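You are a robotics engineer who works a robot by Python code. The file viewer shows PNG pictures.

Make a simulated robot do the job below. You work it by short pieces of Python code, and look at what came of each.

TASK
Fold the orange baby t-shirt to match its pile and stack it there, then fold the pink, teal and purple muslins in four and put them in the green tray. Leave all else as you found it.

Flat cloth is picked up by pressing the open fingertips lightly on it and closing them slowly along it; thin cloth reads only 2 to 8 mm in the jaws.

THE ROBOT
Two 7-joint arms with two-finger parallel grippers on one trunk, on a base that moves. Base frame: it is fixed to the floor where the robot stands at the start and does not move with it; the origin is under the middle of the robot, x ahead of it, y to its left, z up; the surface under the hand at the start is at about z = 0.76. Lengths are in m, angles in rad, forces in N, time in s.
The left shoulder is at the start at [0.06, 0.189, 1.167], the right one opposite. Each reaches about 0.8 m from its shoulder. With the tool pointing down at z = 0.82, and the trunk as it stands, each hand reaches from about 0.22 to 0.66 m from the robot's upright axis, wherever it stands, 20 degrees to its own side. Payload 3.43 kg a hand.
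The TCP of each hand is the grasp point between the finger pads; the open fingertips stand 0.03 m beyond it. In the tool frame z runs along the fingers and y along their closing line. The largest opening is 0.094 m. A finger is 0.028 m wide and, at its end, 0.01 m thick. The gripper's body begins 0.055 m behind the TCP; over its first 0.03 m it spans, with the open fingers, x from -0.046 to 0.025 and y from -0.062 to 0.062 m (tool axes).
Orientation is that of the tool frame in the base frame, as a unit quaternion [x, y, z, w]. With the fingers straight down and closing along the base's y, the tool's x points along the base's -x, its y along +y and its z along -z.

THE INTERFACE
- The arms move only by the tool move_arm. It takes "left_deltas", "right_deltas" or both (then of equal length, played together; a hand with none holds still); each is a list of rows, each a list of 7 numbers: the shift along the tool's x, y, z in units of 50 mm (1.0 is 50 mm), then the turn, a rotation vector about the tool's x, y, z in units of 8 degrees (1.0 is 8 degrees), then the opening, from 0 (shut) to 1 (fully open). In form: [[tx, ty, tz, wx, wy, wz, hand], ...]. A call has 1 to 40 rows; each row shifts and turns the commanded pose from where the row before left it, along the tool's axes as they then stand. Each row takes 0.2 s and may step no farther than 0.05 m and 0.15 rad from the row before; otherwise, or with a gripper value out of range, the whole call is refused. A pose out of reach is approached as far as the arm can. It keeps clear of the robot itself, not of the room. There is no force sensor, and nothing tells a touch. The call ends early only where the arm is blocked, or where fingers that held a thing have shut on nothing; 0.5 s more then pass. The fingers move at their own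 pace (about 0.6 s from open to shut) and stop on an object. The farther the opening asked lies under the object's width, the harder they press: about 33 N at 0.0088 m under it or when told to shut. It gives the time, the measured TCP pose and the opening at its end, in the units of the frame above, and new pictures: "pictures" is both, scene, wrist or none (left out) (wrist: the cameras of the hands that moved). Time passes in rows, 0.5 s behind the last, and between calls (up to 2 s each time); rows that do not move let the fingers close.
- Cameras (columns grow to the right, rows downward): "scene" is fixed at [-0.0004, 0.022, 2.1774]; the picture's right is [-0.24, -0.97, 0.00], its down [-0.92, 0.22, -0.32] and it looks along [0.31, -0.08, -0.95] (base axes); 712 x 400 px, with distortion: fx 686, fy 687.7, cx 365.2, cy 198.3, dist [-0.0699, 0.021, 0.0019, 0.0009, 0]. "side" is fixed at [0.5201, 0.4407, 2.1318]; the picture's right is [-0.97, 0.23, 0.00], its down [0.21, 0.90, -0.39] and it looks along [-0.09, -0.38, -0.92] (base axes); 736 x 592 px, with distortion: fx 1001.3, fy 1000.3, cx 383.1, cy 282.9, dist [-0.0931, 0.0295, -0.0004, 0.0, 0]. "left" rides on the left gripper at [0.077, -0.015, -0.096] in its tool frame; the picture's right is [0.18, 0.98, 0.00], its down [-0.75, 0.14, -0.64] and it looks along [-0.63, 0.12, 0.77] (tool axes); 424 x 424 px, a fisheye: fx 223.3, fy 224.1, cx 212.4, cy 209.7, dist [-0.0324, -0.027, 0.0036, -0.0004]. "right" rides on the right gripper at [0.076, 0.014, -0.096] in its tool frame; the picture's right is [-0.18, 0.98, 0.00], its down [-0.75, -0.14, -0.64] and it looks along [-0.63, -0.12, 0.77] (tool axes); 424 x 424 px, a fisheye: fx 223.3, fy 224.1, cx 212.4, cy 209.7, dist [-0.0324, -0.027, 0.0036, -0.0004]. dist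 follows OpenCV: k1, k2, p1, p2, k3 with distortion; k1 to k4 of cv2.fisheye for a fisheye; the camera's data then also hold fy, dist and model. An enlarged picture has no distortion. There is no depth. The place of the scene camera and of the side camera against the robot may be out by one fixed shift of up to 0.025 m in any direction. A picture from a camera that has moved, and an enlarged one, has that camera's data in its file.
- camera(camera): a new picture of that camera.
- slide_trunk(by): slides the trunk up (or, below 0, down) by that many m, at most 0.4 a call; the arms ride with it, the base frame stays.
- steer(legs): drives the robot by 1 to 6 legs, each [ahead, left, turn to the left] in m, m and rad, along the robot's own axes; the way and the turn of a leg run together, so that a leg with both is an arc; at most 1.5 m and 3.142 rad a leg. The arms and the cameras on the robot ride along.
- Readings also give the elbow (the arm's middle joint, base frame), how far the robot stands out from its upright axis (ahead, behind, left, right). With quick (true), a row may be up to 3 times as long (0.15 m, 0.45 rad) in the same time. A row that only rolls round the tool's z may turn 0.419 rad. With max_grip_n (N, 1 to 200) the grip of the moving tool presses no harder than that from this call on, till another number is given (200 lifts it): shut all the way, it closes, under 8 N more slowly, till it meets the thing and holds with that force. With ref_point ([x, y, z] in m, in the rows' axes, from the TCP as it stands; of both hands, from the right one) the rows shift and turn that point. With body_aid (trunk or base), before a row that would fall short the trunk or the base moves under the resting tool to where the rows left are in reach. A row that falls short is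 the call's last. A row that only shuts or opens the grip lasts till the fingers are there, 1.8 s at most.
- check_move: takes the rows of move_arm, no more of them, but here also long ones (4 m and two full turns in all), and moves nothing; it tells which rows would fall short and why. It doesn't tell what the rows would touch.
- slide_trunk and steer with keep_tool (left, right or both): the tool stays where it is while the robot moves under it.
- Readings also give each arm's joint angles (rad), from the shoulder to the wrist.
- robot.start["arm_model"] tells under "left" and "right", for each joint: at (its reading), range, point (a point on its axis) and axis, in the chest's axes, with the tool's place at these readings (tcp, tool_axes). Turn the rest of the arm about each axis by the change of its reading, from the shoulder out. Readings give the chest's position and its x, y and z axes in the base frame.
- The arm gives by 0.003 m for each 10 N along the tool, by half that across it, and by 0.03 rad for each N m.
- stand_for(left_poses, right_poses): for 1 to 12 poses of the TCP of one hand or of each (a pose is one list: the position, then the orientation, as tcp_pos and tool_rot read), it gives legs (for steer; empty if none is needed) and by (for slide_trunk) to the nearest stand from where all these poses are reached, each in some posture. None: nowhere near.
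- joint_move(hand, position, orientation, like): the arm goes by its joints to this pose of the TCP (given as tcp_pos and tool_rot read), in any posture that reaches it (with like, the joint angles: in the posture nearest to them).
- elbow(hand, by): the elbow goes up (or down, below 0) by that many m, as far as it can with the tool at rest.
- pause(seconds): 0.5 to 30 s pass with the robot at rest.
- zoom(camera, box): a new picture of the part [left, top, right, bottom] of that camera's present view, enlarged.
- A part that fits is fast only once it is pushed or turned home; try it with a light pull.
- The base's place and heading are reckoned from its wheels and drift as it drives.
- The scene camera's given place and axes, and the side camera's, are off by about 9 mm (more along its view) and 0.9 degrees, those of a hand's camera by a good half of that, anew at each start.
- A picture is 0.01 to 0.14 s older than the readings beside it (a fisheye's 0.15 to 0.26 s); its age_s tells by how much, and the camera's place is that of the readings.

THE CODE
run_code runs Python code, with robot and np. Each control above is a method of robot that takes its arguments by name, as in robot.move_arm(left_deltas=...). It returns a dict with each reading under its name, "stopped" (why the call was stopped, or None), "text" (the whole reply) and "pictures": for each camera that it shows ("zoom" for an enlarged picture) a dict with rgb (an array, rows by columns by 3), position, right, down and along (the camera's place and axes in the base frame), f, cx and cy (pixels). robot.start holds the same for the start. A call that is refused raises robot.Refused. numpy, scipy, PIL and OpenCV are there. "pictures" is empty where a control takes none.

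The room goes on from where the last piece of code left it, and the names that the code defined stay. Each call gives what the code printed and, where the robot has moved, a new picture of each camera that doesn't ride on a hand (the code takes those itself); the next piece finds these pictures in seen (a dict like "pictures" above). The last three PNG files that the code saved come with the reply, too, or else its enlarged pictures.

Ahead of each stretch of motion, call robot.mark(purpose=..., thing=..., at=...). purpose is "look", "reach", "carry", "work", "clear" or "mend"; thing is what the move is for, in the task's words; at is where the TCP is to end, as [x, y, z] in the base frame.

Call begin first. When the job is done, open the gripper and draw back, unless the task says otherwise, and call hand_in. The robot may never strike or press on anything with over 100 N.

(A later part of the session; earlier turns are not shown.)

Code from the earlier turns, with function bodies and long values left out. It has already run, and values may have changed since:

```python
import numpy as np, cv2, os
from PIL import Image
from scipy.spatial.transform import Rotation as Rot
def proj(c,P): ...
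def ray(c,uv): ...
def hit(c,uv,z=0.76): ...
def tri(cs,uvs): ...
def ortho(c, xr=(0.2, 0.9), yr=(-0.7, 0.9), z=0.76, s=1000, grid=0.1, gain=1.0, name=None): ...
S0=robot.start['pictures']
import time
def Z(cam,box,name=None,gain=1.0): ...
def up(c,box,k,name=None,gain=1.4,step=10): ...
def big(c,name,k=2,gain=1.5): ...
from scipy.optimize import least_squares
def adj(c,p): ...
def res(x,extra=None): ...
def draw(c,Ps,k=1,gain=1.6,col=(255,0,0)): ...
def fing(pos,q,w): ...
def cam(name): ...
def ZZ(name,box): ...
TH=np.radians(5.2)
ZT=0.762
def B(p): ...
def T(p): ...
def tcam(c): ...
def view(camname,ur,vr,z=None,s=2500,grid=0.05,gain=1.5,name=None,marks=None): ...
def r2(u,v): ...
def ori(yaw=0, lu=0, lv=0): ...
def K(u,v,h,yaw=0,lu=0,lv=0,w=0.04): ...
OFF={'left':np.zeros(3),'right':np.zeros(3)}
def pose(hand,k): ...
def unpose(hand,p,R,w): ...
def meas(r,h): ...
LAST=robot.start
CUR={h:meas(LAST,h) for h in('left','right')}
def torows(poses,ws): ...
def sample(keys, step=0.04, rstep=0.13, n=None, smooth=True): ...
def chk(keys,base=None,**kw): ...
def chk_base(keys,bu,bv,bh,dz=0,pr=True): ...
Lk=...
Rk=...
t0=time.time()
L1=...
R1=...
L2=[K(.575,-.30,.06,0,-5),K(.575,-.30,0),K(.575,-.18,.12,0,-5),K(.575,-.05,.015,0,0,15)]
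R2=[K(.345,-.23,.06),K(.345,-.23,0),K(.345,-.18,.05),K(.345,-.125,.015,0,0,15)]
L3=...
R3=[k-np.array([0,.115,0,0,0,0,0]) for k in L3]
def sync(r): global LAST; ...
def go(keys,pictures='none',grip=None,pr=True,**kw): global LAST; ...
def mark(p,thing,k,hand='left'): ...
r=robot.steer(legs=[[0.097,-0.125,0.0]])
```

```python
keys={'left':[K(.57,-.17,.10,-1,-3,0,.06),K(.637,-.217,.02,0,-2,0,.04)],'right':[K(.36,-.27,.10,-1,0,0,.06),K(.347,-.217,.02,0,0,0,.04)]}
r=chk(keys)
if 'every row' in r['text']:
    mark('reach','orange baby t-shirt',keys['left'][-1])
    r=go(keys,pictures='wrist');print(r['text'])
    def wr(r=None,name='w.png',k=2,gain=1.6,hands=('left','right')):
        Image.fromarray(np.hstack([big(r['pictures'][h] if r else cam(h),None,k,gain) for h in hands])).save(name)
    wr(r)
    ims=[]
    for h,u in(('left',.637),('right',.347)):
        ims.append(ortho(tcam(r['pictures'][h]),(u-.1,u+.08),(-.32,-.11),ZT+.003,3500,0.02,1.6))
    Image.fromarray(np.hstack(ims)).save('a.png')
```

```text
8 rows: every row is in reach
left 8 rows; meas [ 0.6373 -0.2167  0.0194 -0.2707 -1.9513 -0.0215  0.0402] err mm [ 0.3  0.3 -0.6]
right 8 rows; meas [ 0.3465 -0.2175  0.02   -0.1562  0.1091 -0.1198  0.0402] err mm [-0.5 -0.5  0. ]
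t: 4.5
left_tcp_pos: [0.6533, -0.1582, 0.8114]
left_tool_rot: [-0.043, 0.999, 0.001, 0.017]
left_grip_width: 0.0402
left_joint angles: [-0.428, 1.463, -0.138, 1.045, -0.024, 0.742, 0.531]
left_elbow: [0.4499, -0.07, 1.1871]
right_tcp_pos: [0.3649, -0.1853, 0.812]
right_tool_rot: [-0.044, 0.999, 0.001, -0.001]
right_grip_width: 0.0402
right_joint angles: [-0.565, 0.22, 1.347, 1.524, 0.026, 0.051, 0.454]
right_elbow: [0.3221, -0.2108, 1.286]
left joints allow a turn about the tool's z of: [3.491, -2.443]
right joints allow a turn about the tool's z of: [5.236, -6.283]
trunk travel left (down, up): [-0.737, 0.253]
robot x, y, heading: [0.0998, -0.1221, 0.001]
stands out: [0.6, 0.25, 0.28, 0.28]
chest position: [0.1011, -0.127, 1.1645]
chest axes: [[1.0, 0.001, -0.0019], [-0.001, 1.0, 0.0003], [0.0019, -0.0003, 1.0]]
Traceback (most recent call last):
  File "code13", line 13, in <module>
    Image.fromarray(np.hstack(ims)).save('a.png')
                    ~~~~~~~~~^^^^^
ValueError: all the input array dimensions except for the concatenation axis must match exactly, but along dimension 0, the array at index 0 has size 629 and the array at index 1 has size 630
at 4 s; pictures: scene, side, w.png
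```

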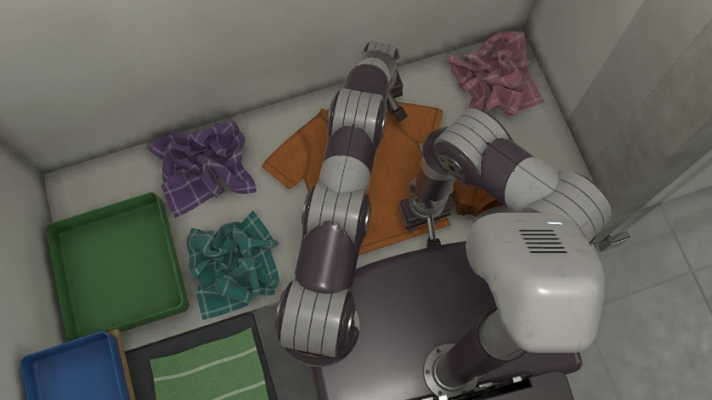

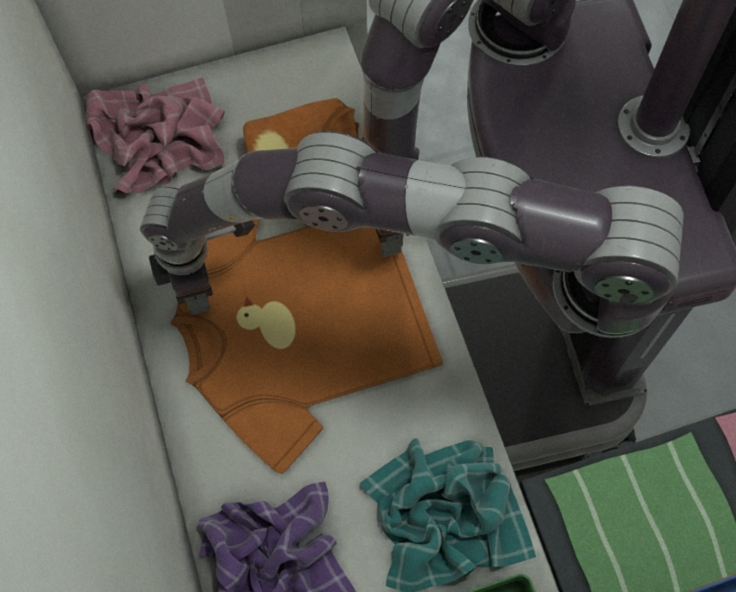

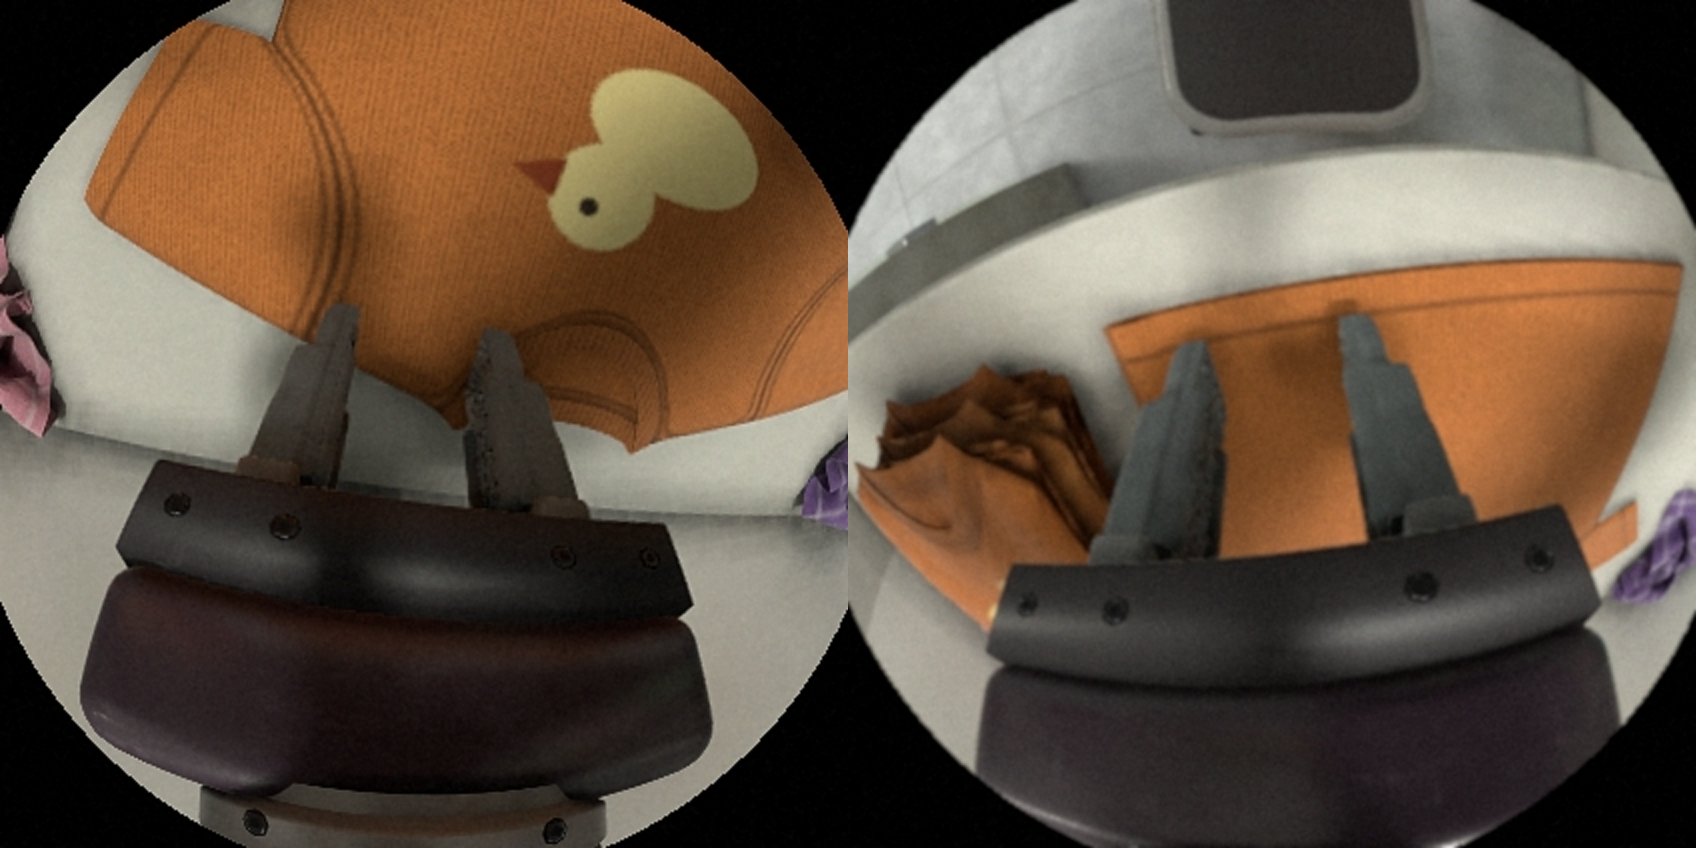

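```python
def hs(ims):
    H=max(i.shape[0] for i in ims);return np.hstack([np.pad(i,((0,H-i.shape[0]),(0,4),(0,0))) for i in ims])
def toolcam(c,r,h):
    R=Rot.from_quat(r[h+'_tool_rot']).as_matrix();c=dict(c);c['position']=R.T@(c['position']-np.array(r[h+'_tcp_pos']))
    for k in('right','down','along'):c[k]=R.T@c[k]
    return c
fo={'left':[(.094,-1,0,1,279,296),(.094,-1,1,1,252,296),(.094,1,0,1,558,345),(.094,1,1,1,580,350),(.094,1,0,-1,537,405),(.0402,-1,0,1,358,306),(.0402,-1,1,1,331,304),(.0402,1,0,1,485,326),(.0402,1,1,1,514,333),(.0402,1,0,-1,469,393)],
'right':[(.094,-1,0,1,1133,357),(.094,-1,1,1,1108,361),(.094,-1,0,-1,1153,412),(.094,1,0,1,1425,307),(.094,1,1,1,1452,305),(.094,1,0,-1,1425,375),(.0402,-1,0,1,1206,340),(.0402,-1,1,1,1178,344),(.0402,-1,0,-1,1224,400),(.0402,1,0,1,1340,317),(.0402,1,1,1,1372,314)]}
WC={}
for h in fo:
    tc=toolcam(S0[h],robot.start,h)
    P=np.array([[sx*.0135,s*(w/2+o*.0095),.029] for w,s,o,sx,u,v in fo[h]]);uv=np.array([[(u%848+.5)/2-.5,(v+.5)/2-.5] for *_,u,v in fo[h]])
    f=lambda p:np.r_[(proj(adj(tc,p),P)-uv).ravel()/1.5,p[:3]/.003,p[3:]/.006]
    s_=least_squares(f,np.zeros(6));WC[h]=s_.x;print(h,s_.x,s_.cost)
def wcal(c,h,r=None):
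    r=r or LAST;R=Rot.from_quat(r[h+'_tool_rot']).as_matrix()
    return adj(c,np.r_[R@WC[h][:3],R@WC[h][3:]])
ft={'left':[(589,207,.5735,-.1665),(513,162,.566,-.195),(273,38,.530,-.2765),(634,453,.682,-.096),(458,430,.682,-.188),(85,198,.585,-.357)],
'right':[(1105,327,.327,-.2755),(1683,265,.3275,-.0085),(1636,499,.515,.028)]}
for h in ft:
    c=tcam(wcal(r['pictures'][h],h));a=np.array(ft[h]);uv=np.c_[(a[:,0]%848+.5)/2-.5,(a[:,1]+.5)/2-.5];P=np.c_[a[:,2:],np.full(len(a),ZT+.003)]
    s_=least_squares(lambda p:np.r_[(proj(adj(c,p),P)-uv).ravel(),p[3:]/.006],np.zeros(6));print(h,'true-told',s_.x,s_.cost)
```

```text
left [-0.      0.0028 -0.0014 -0.0016 -0.0003 -0.0005] 4.279565228597732
right [ 0.0002 -0.0027  0.0056  0.0023 -0.0003 -0.0016] 11.760932682288068
left true-told [-0.0061  0.0025  0.0008  0.001  -0.0034 -0.0073] 2.5899966904961844
right true-told [-0.0029  0.0047  0.0039  0.0042 -0.0028 -0.0072] 1.6813775949145704
at 4 s; pictures: none, as the robot has not moved
```

```python
def setoff(h,o):
    o=np.array(o,float);CUR[h][:3]+=OFF[h]-o;OFF[h]=o
setoff('left',[.005,-.003,-.001]);setoff('right',[.003,-.004,-.002])
def wcam(h,c=None):
    c=tcam(wcal(c or cam(h),h));c['position']=c['position']-OFF[h];return c
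keys={'left':[K(.638,-.217,0.0,0,-1,0,.04)],'right':[K(.347,-.217,0.0,0,0,0,.04)]}
r=go(keys,pictures='wrist',step=0.012);wr(r)
```

```text
left 2 rows; meas [ 0.6382 -0.2175  0.0044  0.0728 -0.9106  0.1555  0.0402] err mm [ 0.2 -0.5  4.4]
right 2 rows; meas [ 0.3467 -0.2161  0.0013 -0.1562 -0.1198 -0.1091  0.0402] err mm [-0.3  0.9  1.3]
at 5 s; pictures: scene, side, w.png
```

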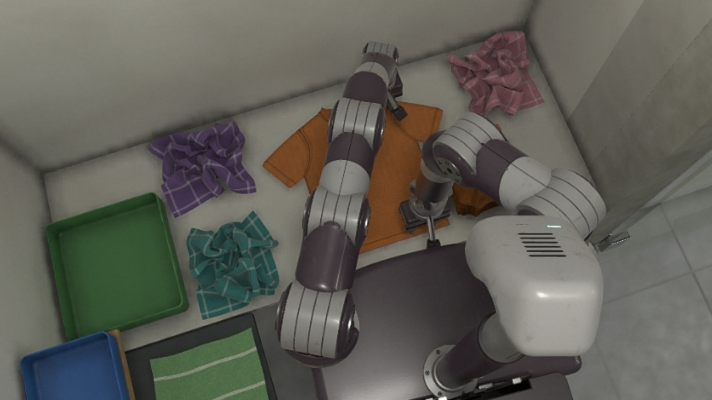

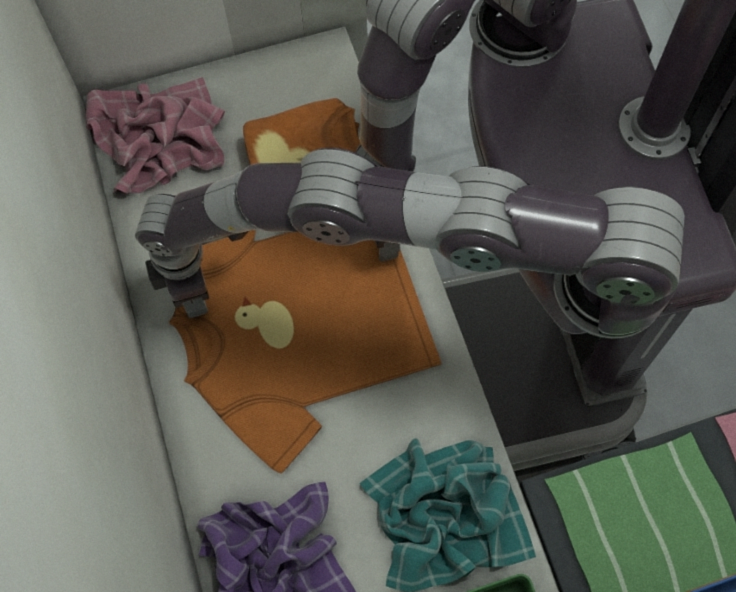

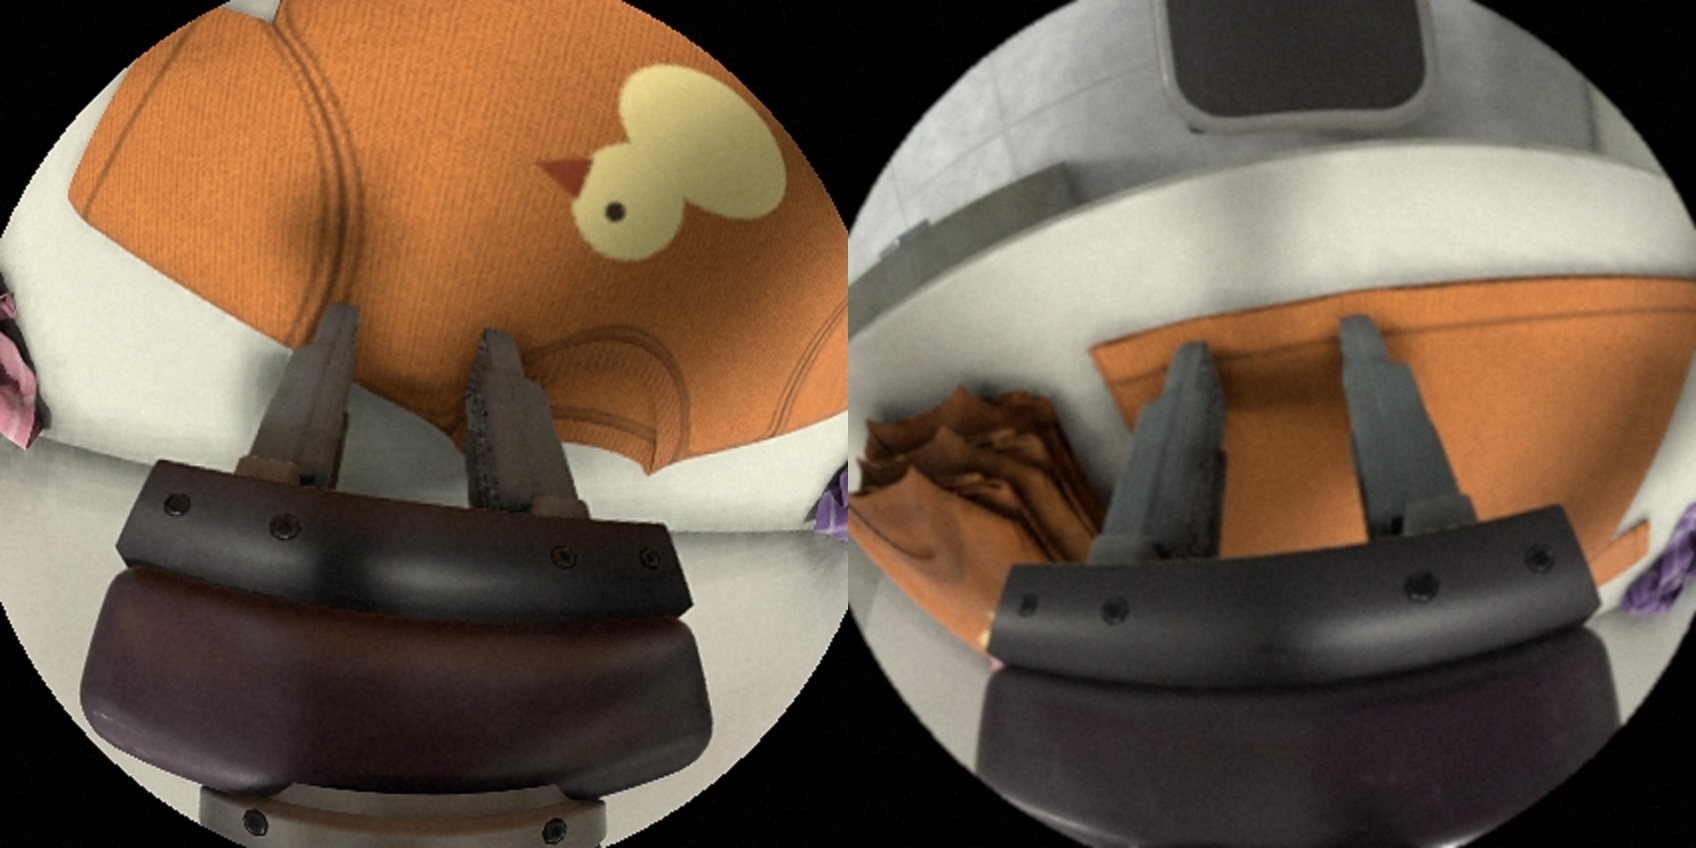

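```python
keys={'left':[K(.638,-.217,0.002,0,-1,0,.035),K(.638,-.217,0.002,0,-1,0,0)],'right':[K(.347,-.217,-0.001,0,0,0,.035),K(.347,-.217,-0.001,0,0,0,0)]}
r=go(keys,pictures='wrist',n=[1,7],smooth=False);wr(r)
```

```text
left 8 rows; meas [ 0.6383 -0.2179  0.0047  0.0728 -1.1293  0.3946  0.0051] err mm [ 0.3 -0.9  2.7]
right 8 rows; meas [ 0.3475 -0.2166  0.0013 -0.0417  0.104  -0.2342  0.0055] err mm [0.5 0.4 2.3]
at 13 s; pictures: scene, side, w.png
```

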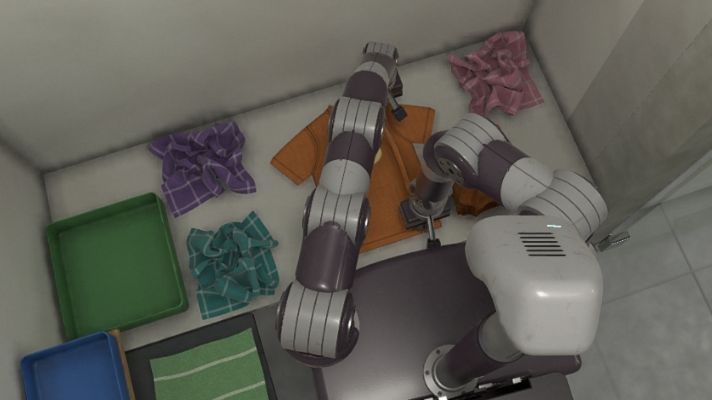

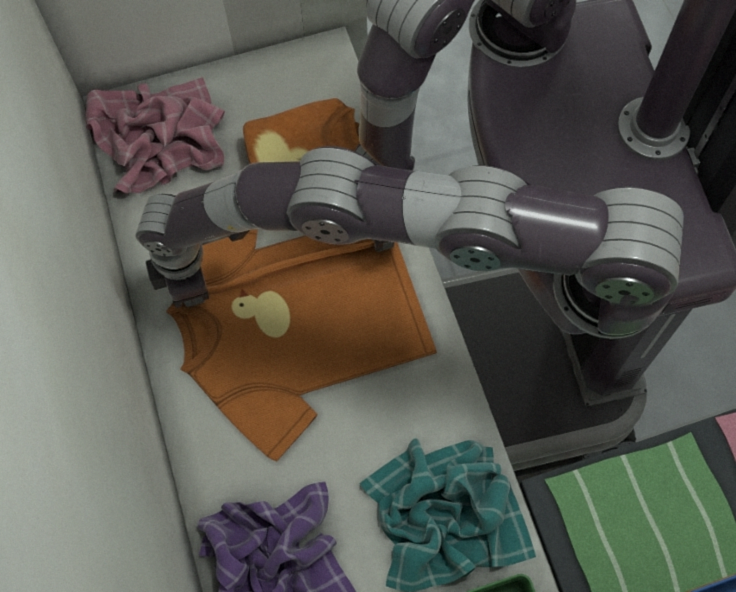

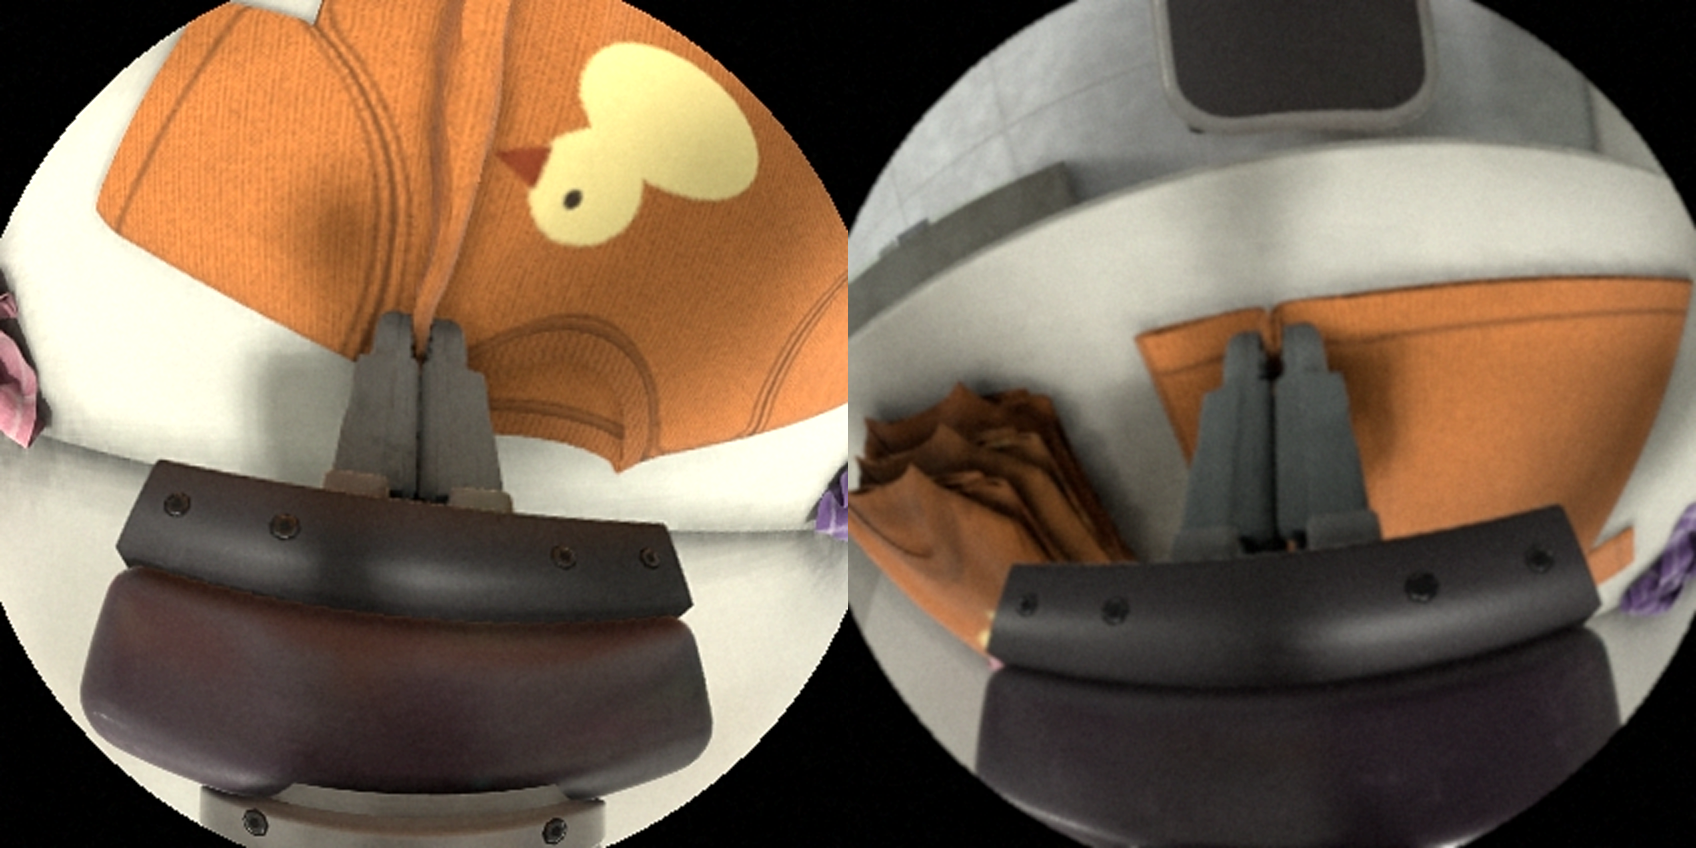

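```python
def short(r): return ' | '.join(l.split('; another')[0].split('; no clear')[0].split('; with body')[0] for l in r['text'].split('\n'))
def test(keys,**kw):
    out=sample(keys,**kw);a={}
    for h,s in out.items():
        st=max(1,int(np.ceil((len(s)-1)/40)));s=np.vstack([s[:-1:st],s[-1:]])
        a[h+'_deltas']=torows([pose(h,k) for k in s],s[1:,6])
    r=robot.check_move(**a);ok='every row' in r['text']
    if not ok: print(len(s)-1,'rows',short(r))
    return ok
for lu,lv in[(-8,12),(-12,16),(-16,20),(-20,22),(-25,25)]:
    up_={'left':[K(.638,-.225,.10,0,lu*.3,lv*.3,0),K(.638,-.26,.22,0,lu*.75,lv*.7,0),K(.638,-.32,.285,0,lu,lv,0)],
      'right':[K(.348,-.225,.10,0,0,0,0),K(.349,-.26,.22,0,0,0,0),K(.35,-.32,.285,0,0,0,0)]}
    dn={'left':[K(.638,-.285,.26,0,lu*.9,lv,0),K(.638,-.17,.145,0,lu*.4,lv,0),K(.638,-.07,.04,0,-2,25,0),K(.638,-.03,.015,0,0,28,0)],
      'right':[K(.35,-.285,.26,0,0,3,0),K(.35,-.17,.145,0,3,12,0),K(.349,-.07,.04,0,4,18,0),K(.348,-.03,.015,0,4,20,0)]}
    ok=test({h:up_[h]+dn[h] for h in up_},step=0.03);print(lu,lv,ok)
    if ok:break
if ok:
    mark('work','orange baby t-shirt',up_['left'][-1])
    r=go(up_,pictures='wrist',step=0.03);wr(r)
```

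```text
28 rows left hand would fall short: row 11, 12 (row 11: joint 6 at its end (1 is at the shoulder); short by 0.014 m and 0.0 rad | right hand would fall short: row 28 (row 28: the arm would meet the other arm; short by 0.02 m and 0.017 rad
-8 12 False
-12 16 True
left 12 rows; meas [  0.6381  -0.3202   0.2841   0.0368 -11.9653  15.8719   0.0039] err mm [ 0.1 -0.2 -0.9]
right 12 rows; meas [ 0.3496 -0.3201  0.2853 -0.0417  0.1092 -0.1197  0.0035] err mm [-0.4 -0.1  0.3]
at 17 s; pictures: scene, side, w.png
```

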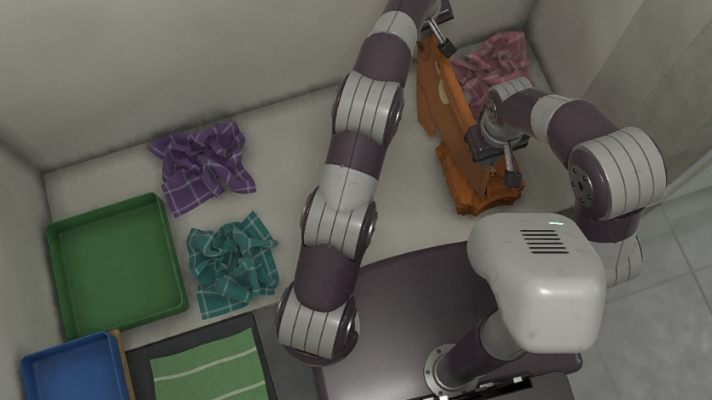

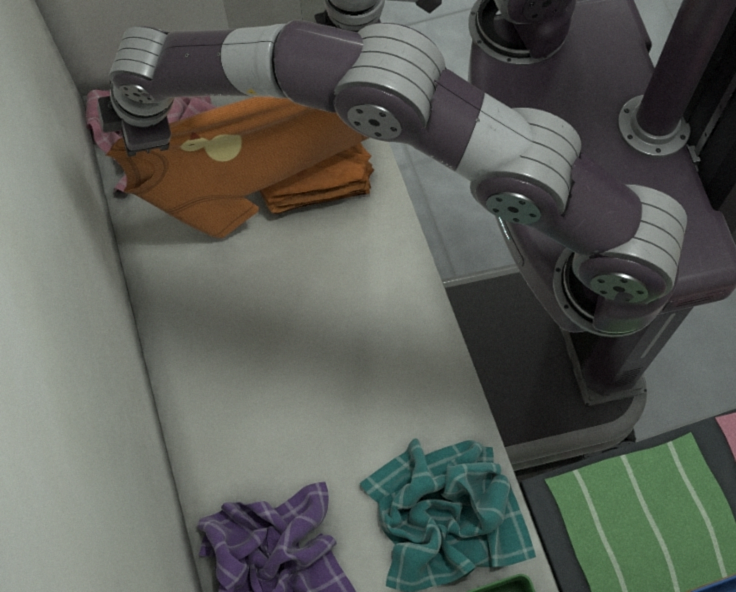

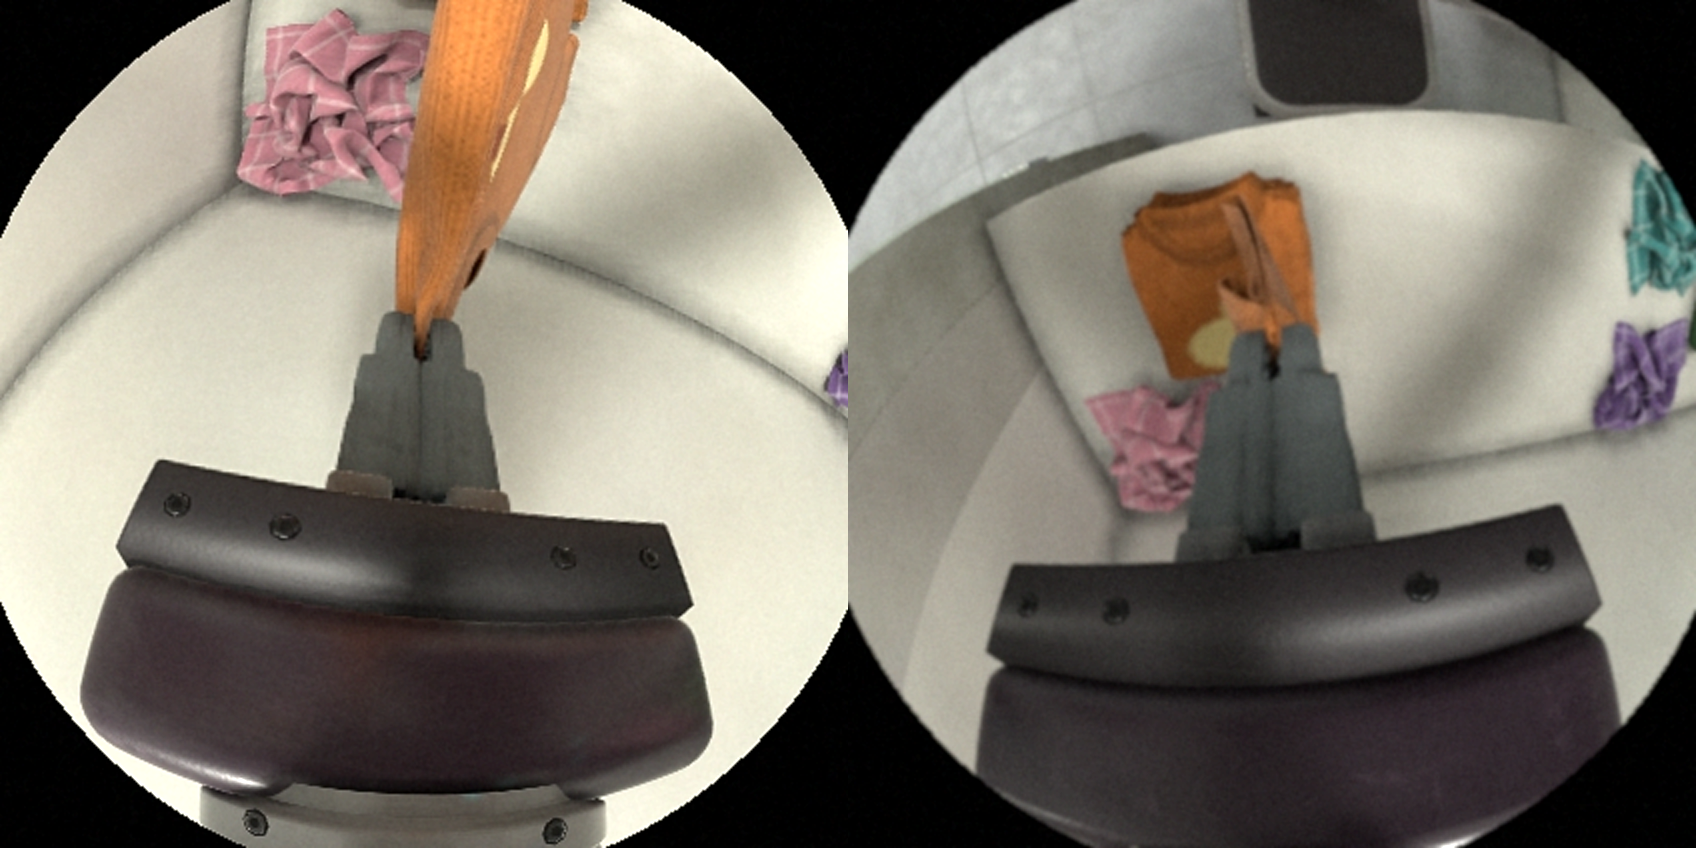

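```python
z1=ZZ('side',[150,160,300,280]);z2=ZZ('scene',[370,70,510,150])
Image.fromarray(hs([big(z1,None,1,1.6),big(z2,None,1.3,1.6)])).save('a.png')
z3=Z('right',[150,80,260,190]);z4=Z('left',[110,0,230,110]);PINKV=[wcam('left',z4)]
Image.fromarray(hs([big(z3,None,1.8,1.6),big(z4,None,1.8,1.4)])).save('b.png')
```

```text
at 18 s; pictures: a.png, b.png
```

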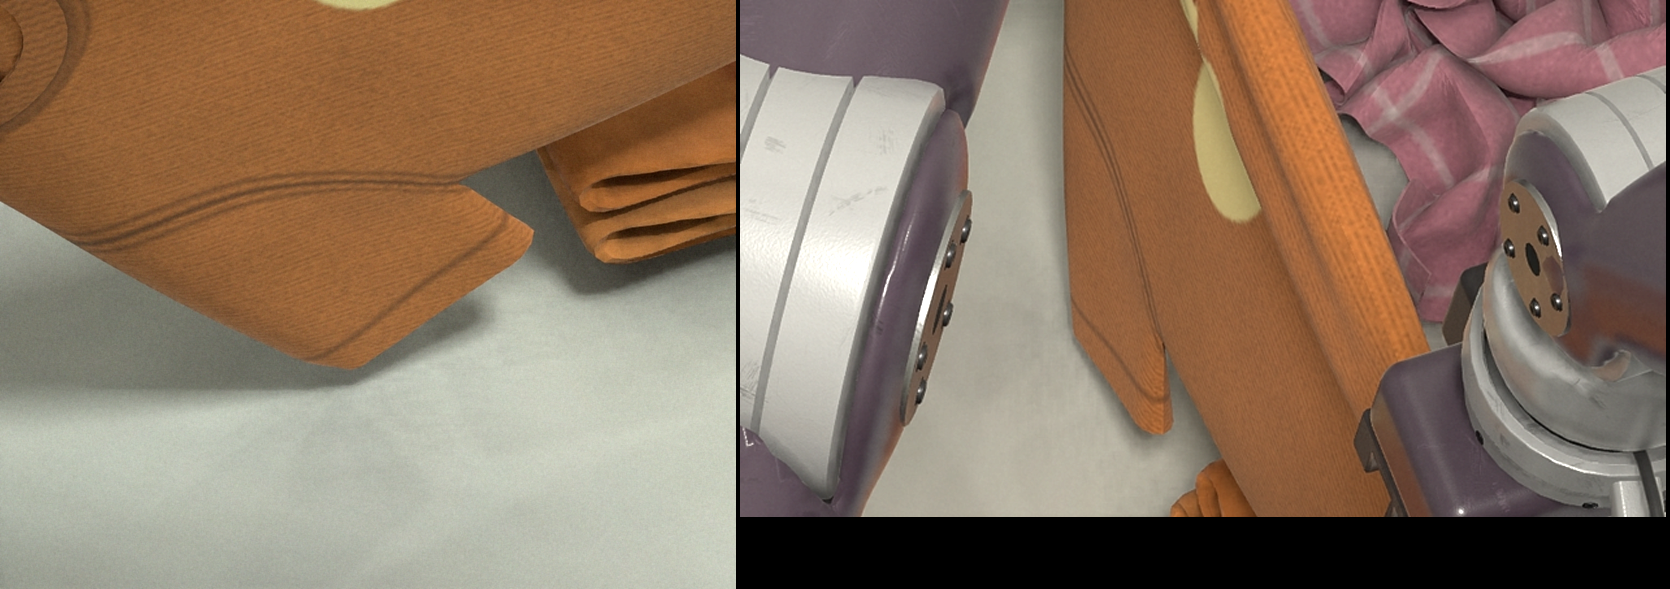

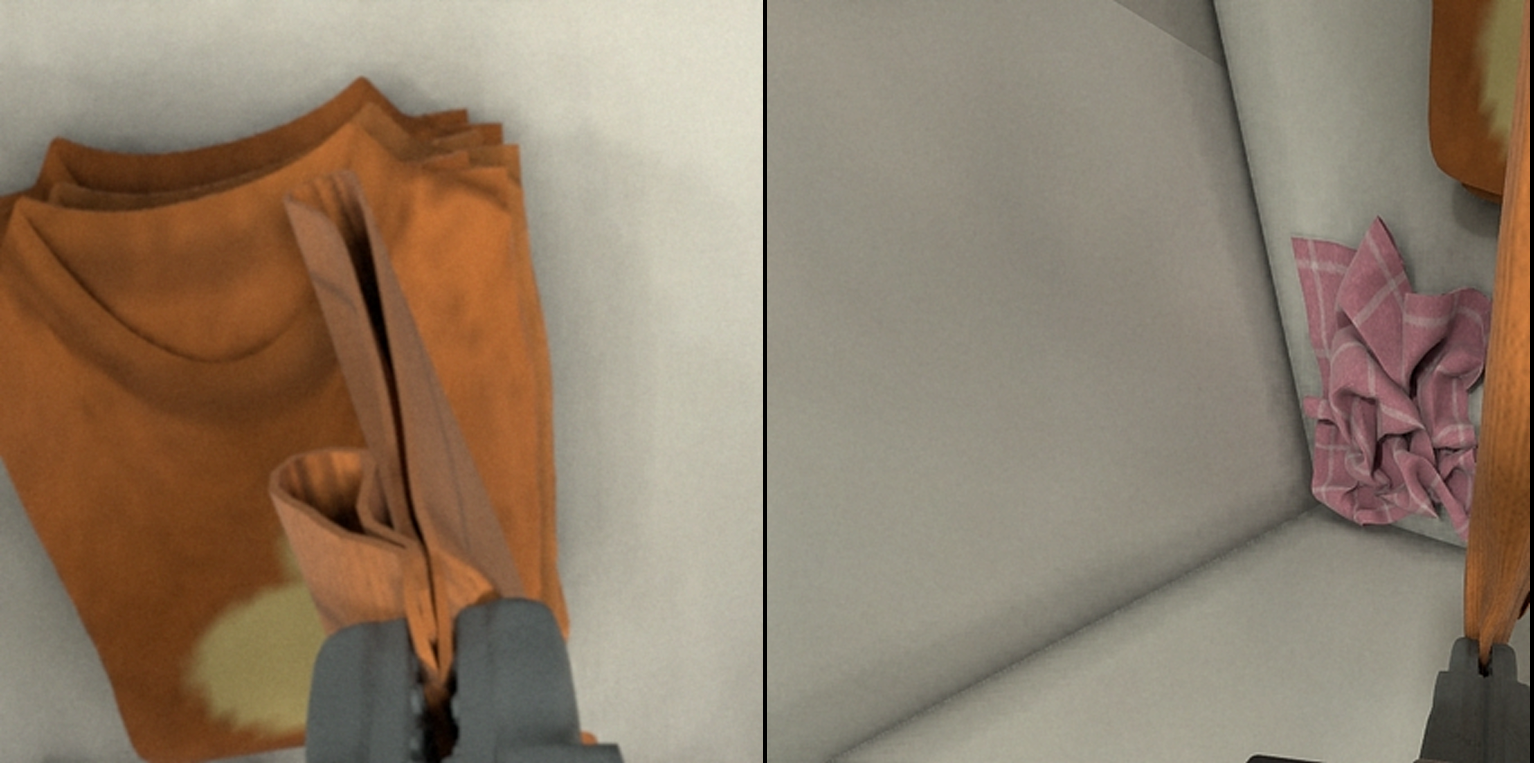

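```python
P,e=tri([z1,z2],[(358,368),((1078-740)/1.3,342/1.3)]);P=T(P);print(P,e)
if P[2]>ZT+0.004 and test(dn,step=0.022):
    mark('work','orange baby t-shirt',dn['left'][-1])
    r=go(dn,pictures='wrist',step=0.022);wr(r)
```

```text
[ 0.5728 -0.3001  0.7652] [np.float64(0.0010025346528166786), np.float64(0.0010025346528164064)]
at 18 s; pictures: none, as the robot has not moved
```

```python
for lvr,lur in[(20,4),(15,4),(10,4),(5,2)]:
    dn={'left':[K(.638,-.275,.278,0,-11,16,0),K(.638,-.16,.165,0,-5,18,0),K(.638,-.06,.05,0,-2,25,0),K(.638,-.012,.016,0,0,30,0)],
      'right':[K(.35,-.275,.278,0,0,3,0),K(.35,-.16,.165,0,3,lvr*.5,0),K(.349,-.06,.05,0,lur,lvr*.9,0),K(.348,-.014,.015,0,lur,lvr,0)]}
    ok=test(dn,step=0.022);print(lvr,ok)
    if ok:break
if ok:
    mark('work','orange baby t-shirt',dn['left'][-1])
    r=go(dn,pictures='wrist',step=0.022);wr(r)
```

```text
22 rows left hand would fall short: row 22 (row 22: the arm would meet the other arm; short by 0.012 m and 0.017 rad | right hand would fall short: row 17 (row 17: the arm would meet the robot's body; short by 0.004 m and 0.0 rad; the last pose is in reach with the trunk moved by 0.1 m
20 False
15 True
left 22 rows; meas [ 0.6378 -0.0103  0.0148  0.2583  0.0154 29.9302  0.0035] err mm [-0.2  1.7 -1.2]
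right 22 rows; meas [ 0.348  -0.0119  0.016  -0.1104  4.2516 14.7613  0.0035] err mm [0.  2.1 1. ]
at 24 s; pictures: scene, side, w.png
```

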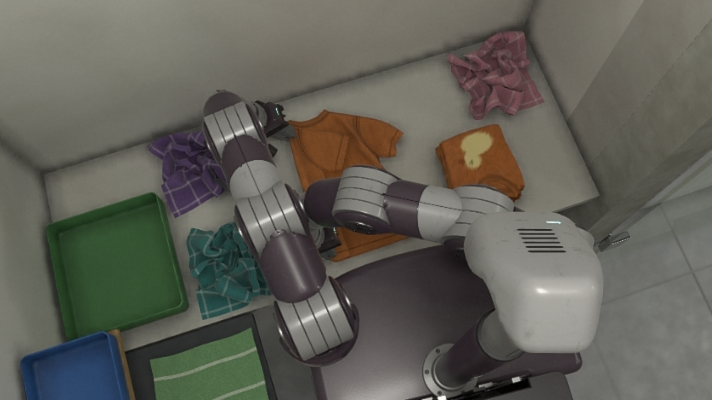

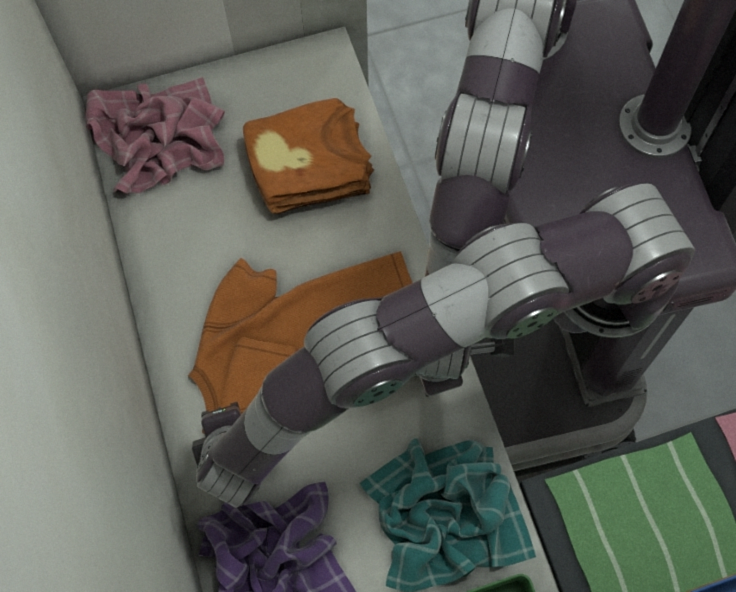

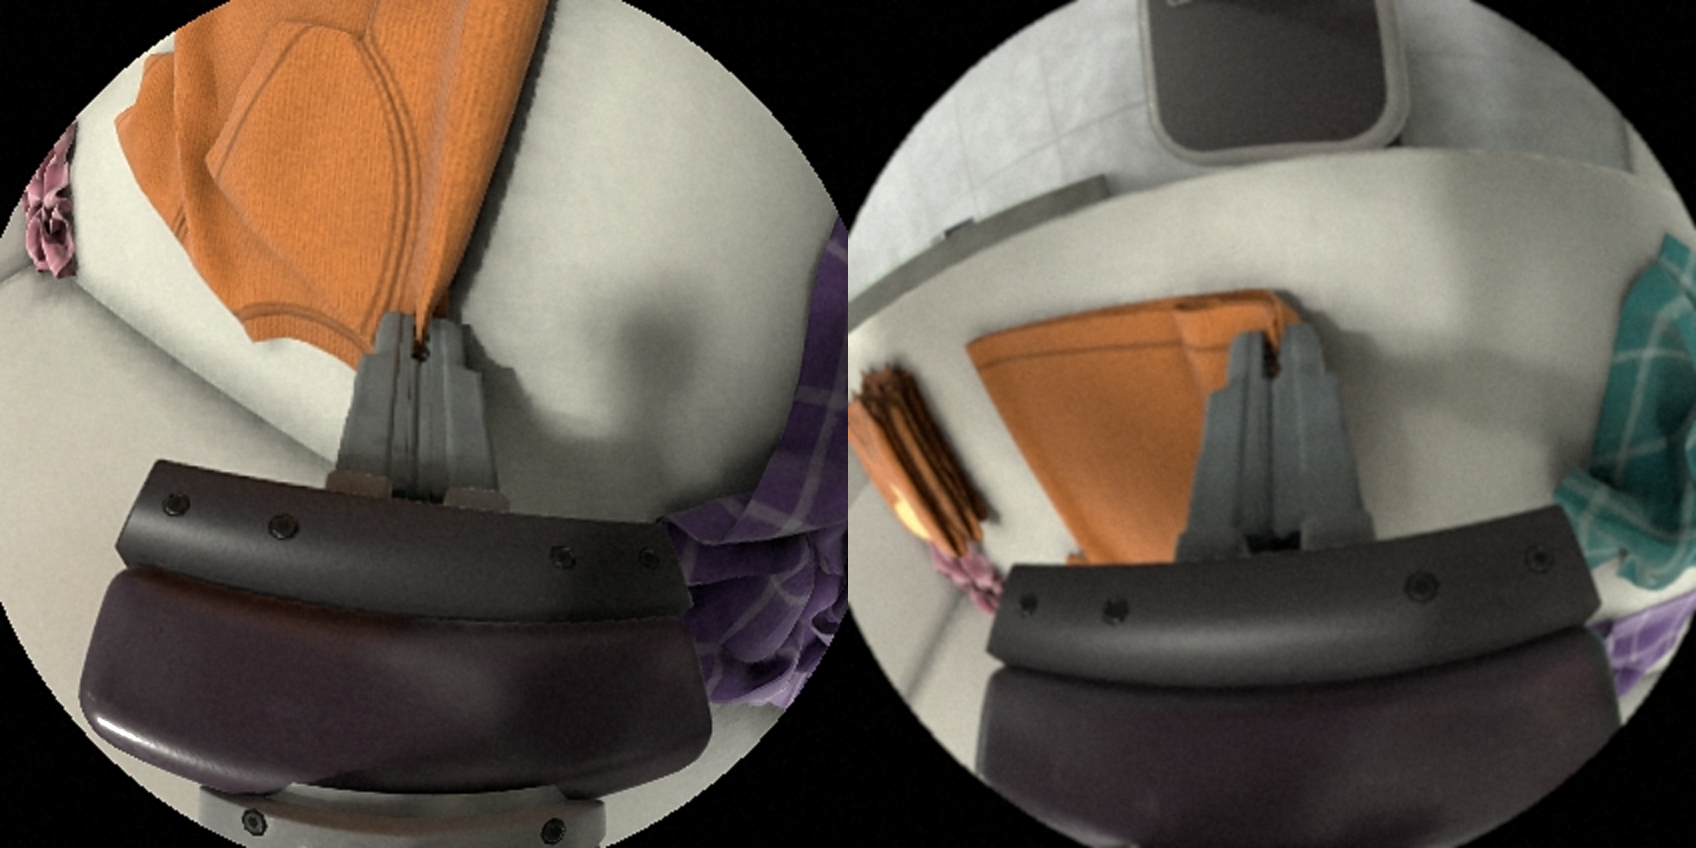

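```python
a,zs=view('side',(0.29,0.73),(-0.33,0.05),s=2000);b,zc=view('scene',(0.29,0.73),(-0.33,0.05),s=2000)
Image.fromarray(hs([a,b])).save('a.png')
z=ZZ('side',[180,245,320,385]);big(z,'b.png',1.4,1.7)
```

```text
at 24 s; pictures: a.png, b.png
```

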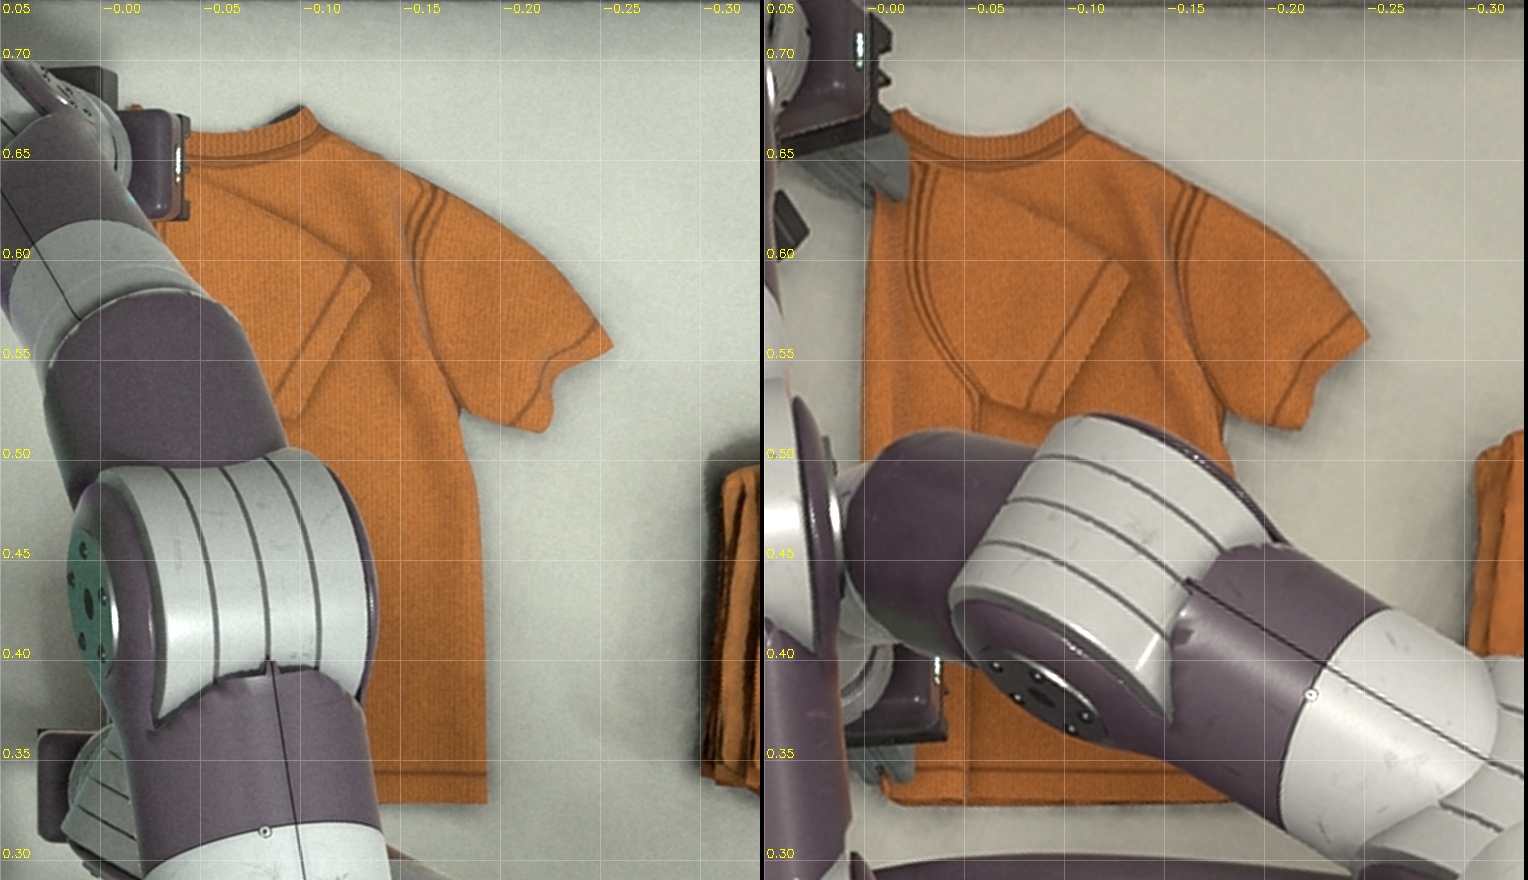

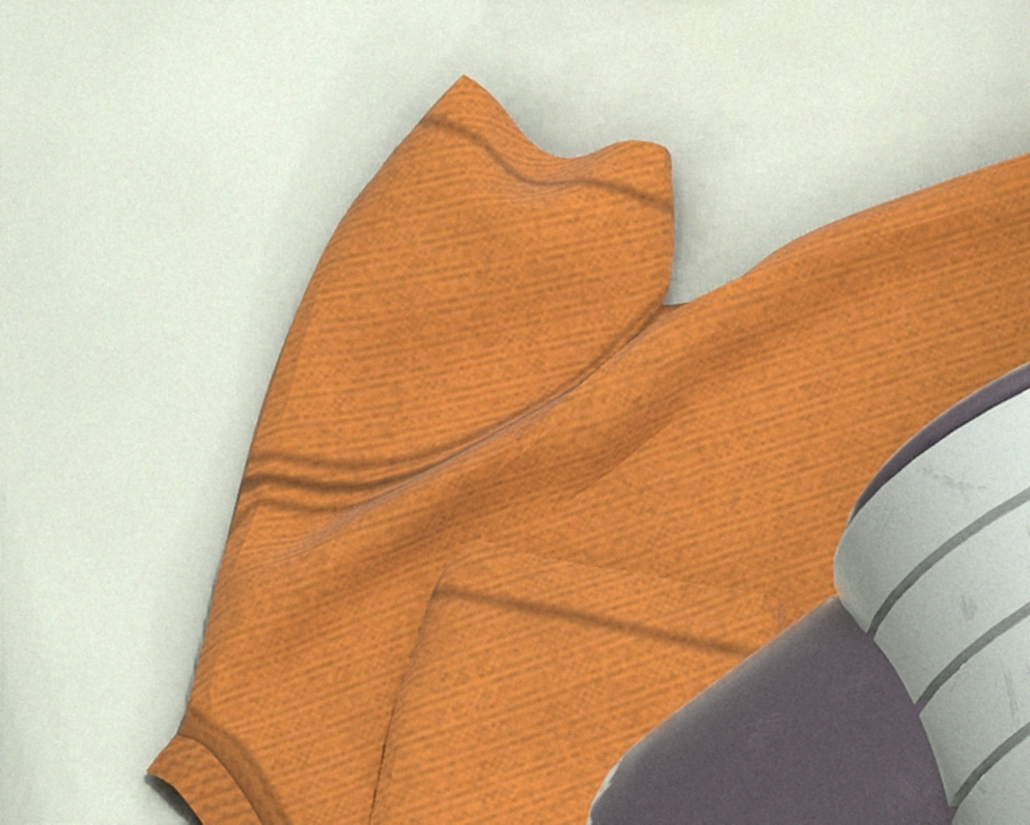

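```python
keys={'left':[K(.638,-.008,.016,0,0,30,.016),K(.638,.004,.045,0,0,26,.022),K(.61,-.08,.09,0,0,10,.03),K(.572,-.225,.05,0,0,0,.035)],
'right':[K(.348,-.010,.014,0,4,15,.016),K(.348,-.004,.04,0,4,12,.022),K(.347,-.08,.07,0,2,4,.03),K(.346,-.175,.04,0,0,0,.03)]}
if test(keys,n=[3,2,0,0]):
    mark('clear','orange baby t-shirt',keys['left'][1])
    r=go({h:k[:2] for h,k in keys.items()},n=[3,2])
    mark('reach','orange baby t-shirt',keys['left'][-1])
    r=go({h:k[2:] for h,k in keys.items()},pictures='wrist');wr(r)
    a,zs=view('side',(0.29,0.73),(-0.30,0.06),s=2000)
    Image.fromarray(hs([a,ortho(wcam('left'),(0.40,0.70),(-0.30,0.0),ZT+.003,2900,.02,1.6)])).save('a.png')
```

```text
12 rows left hand would fall short: row 12 (row 12: the arm would meet the other arm; short by 0.032 m and 0.017 rad
at 24 s; pictures: scene, side
```

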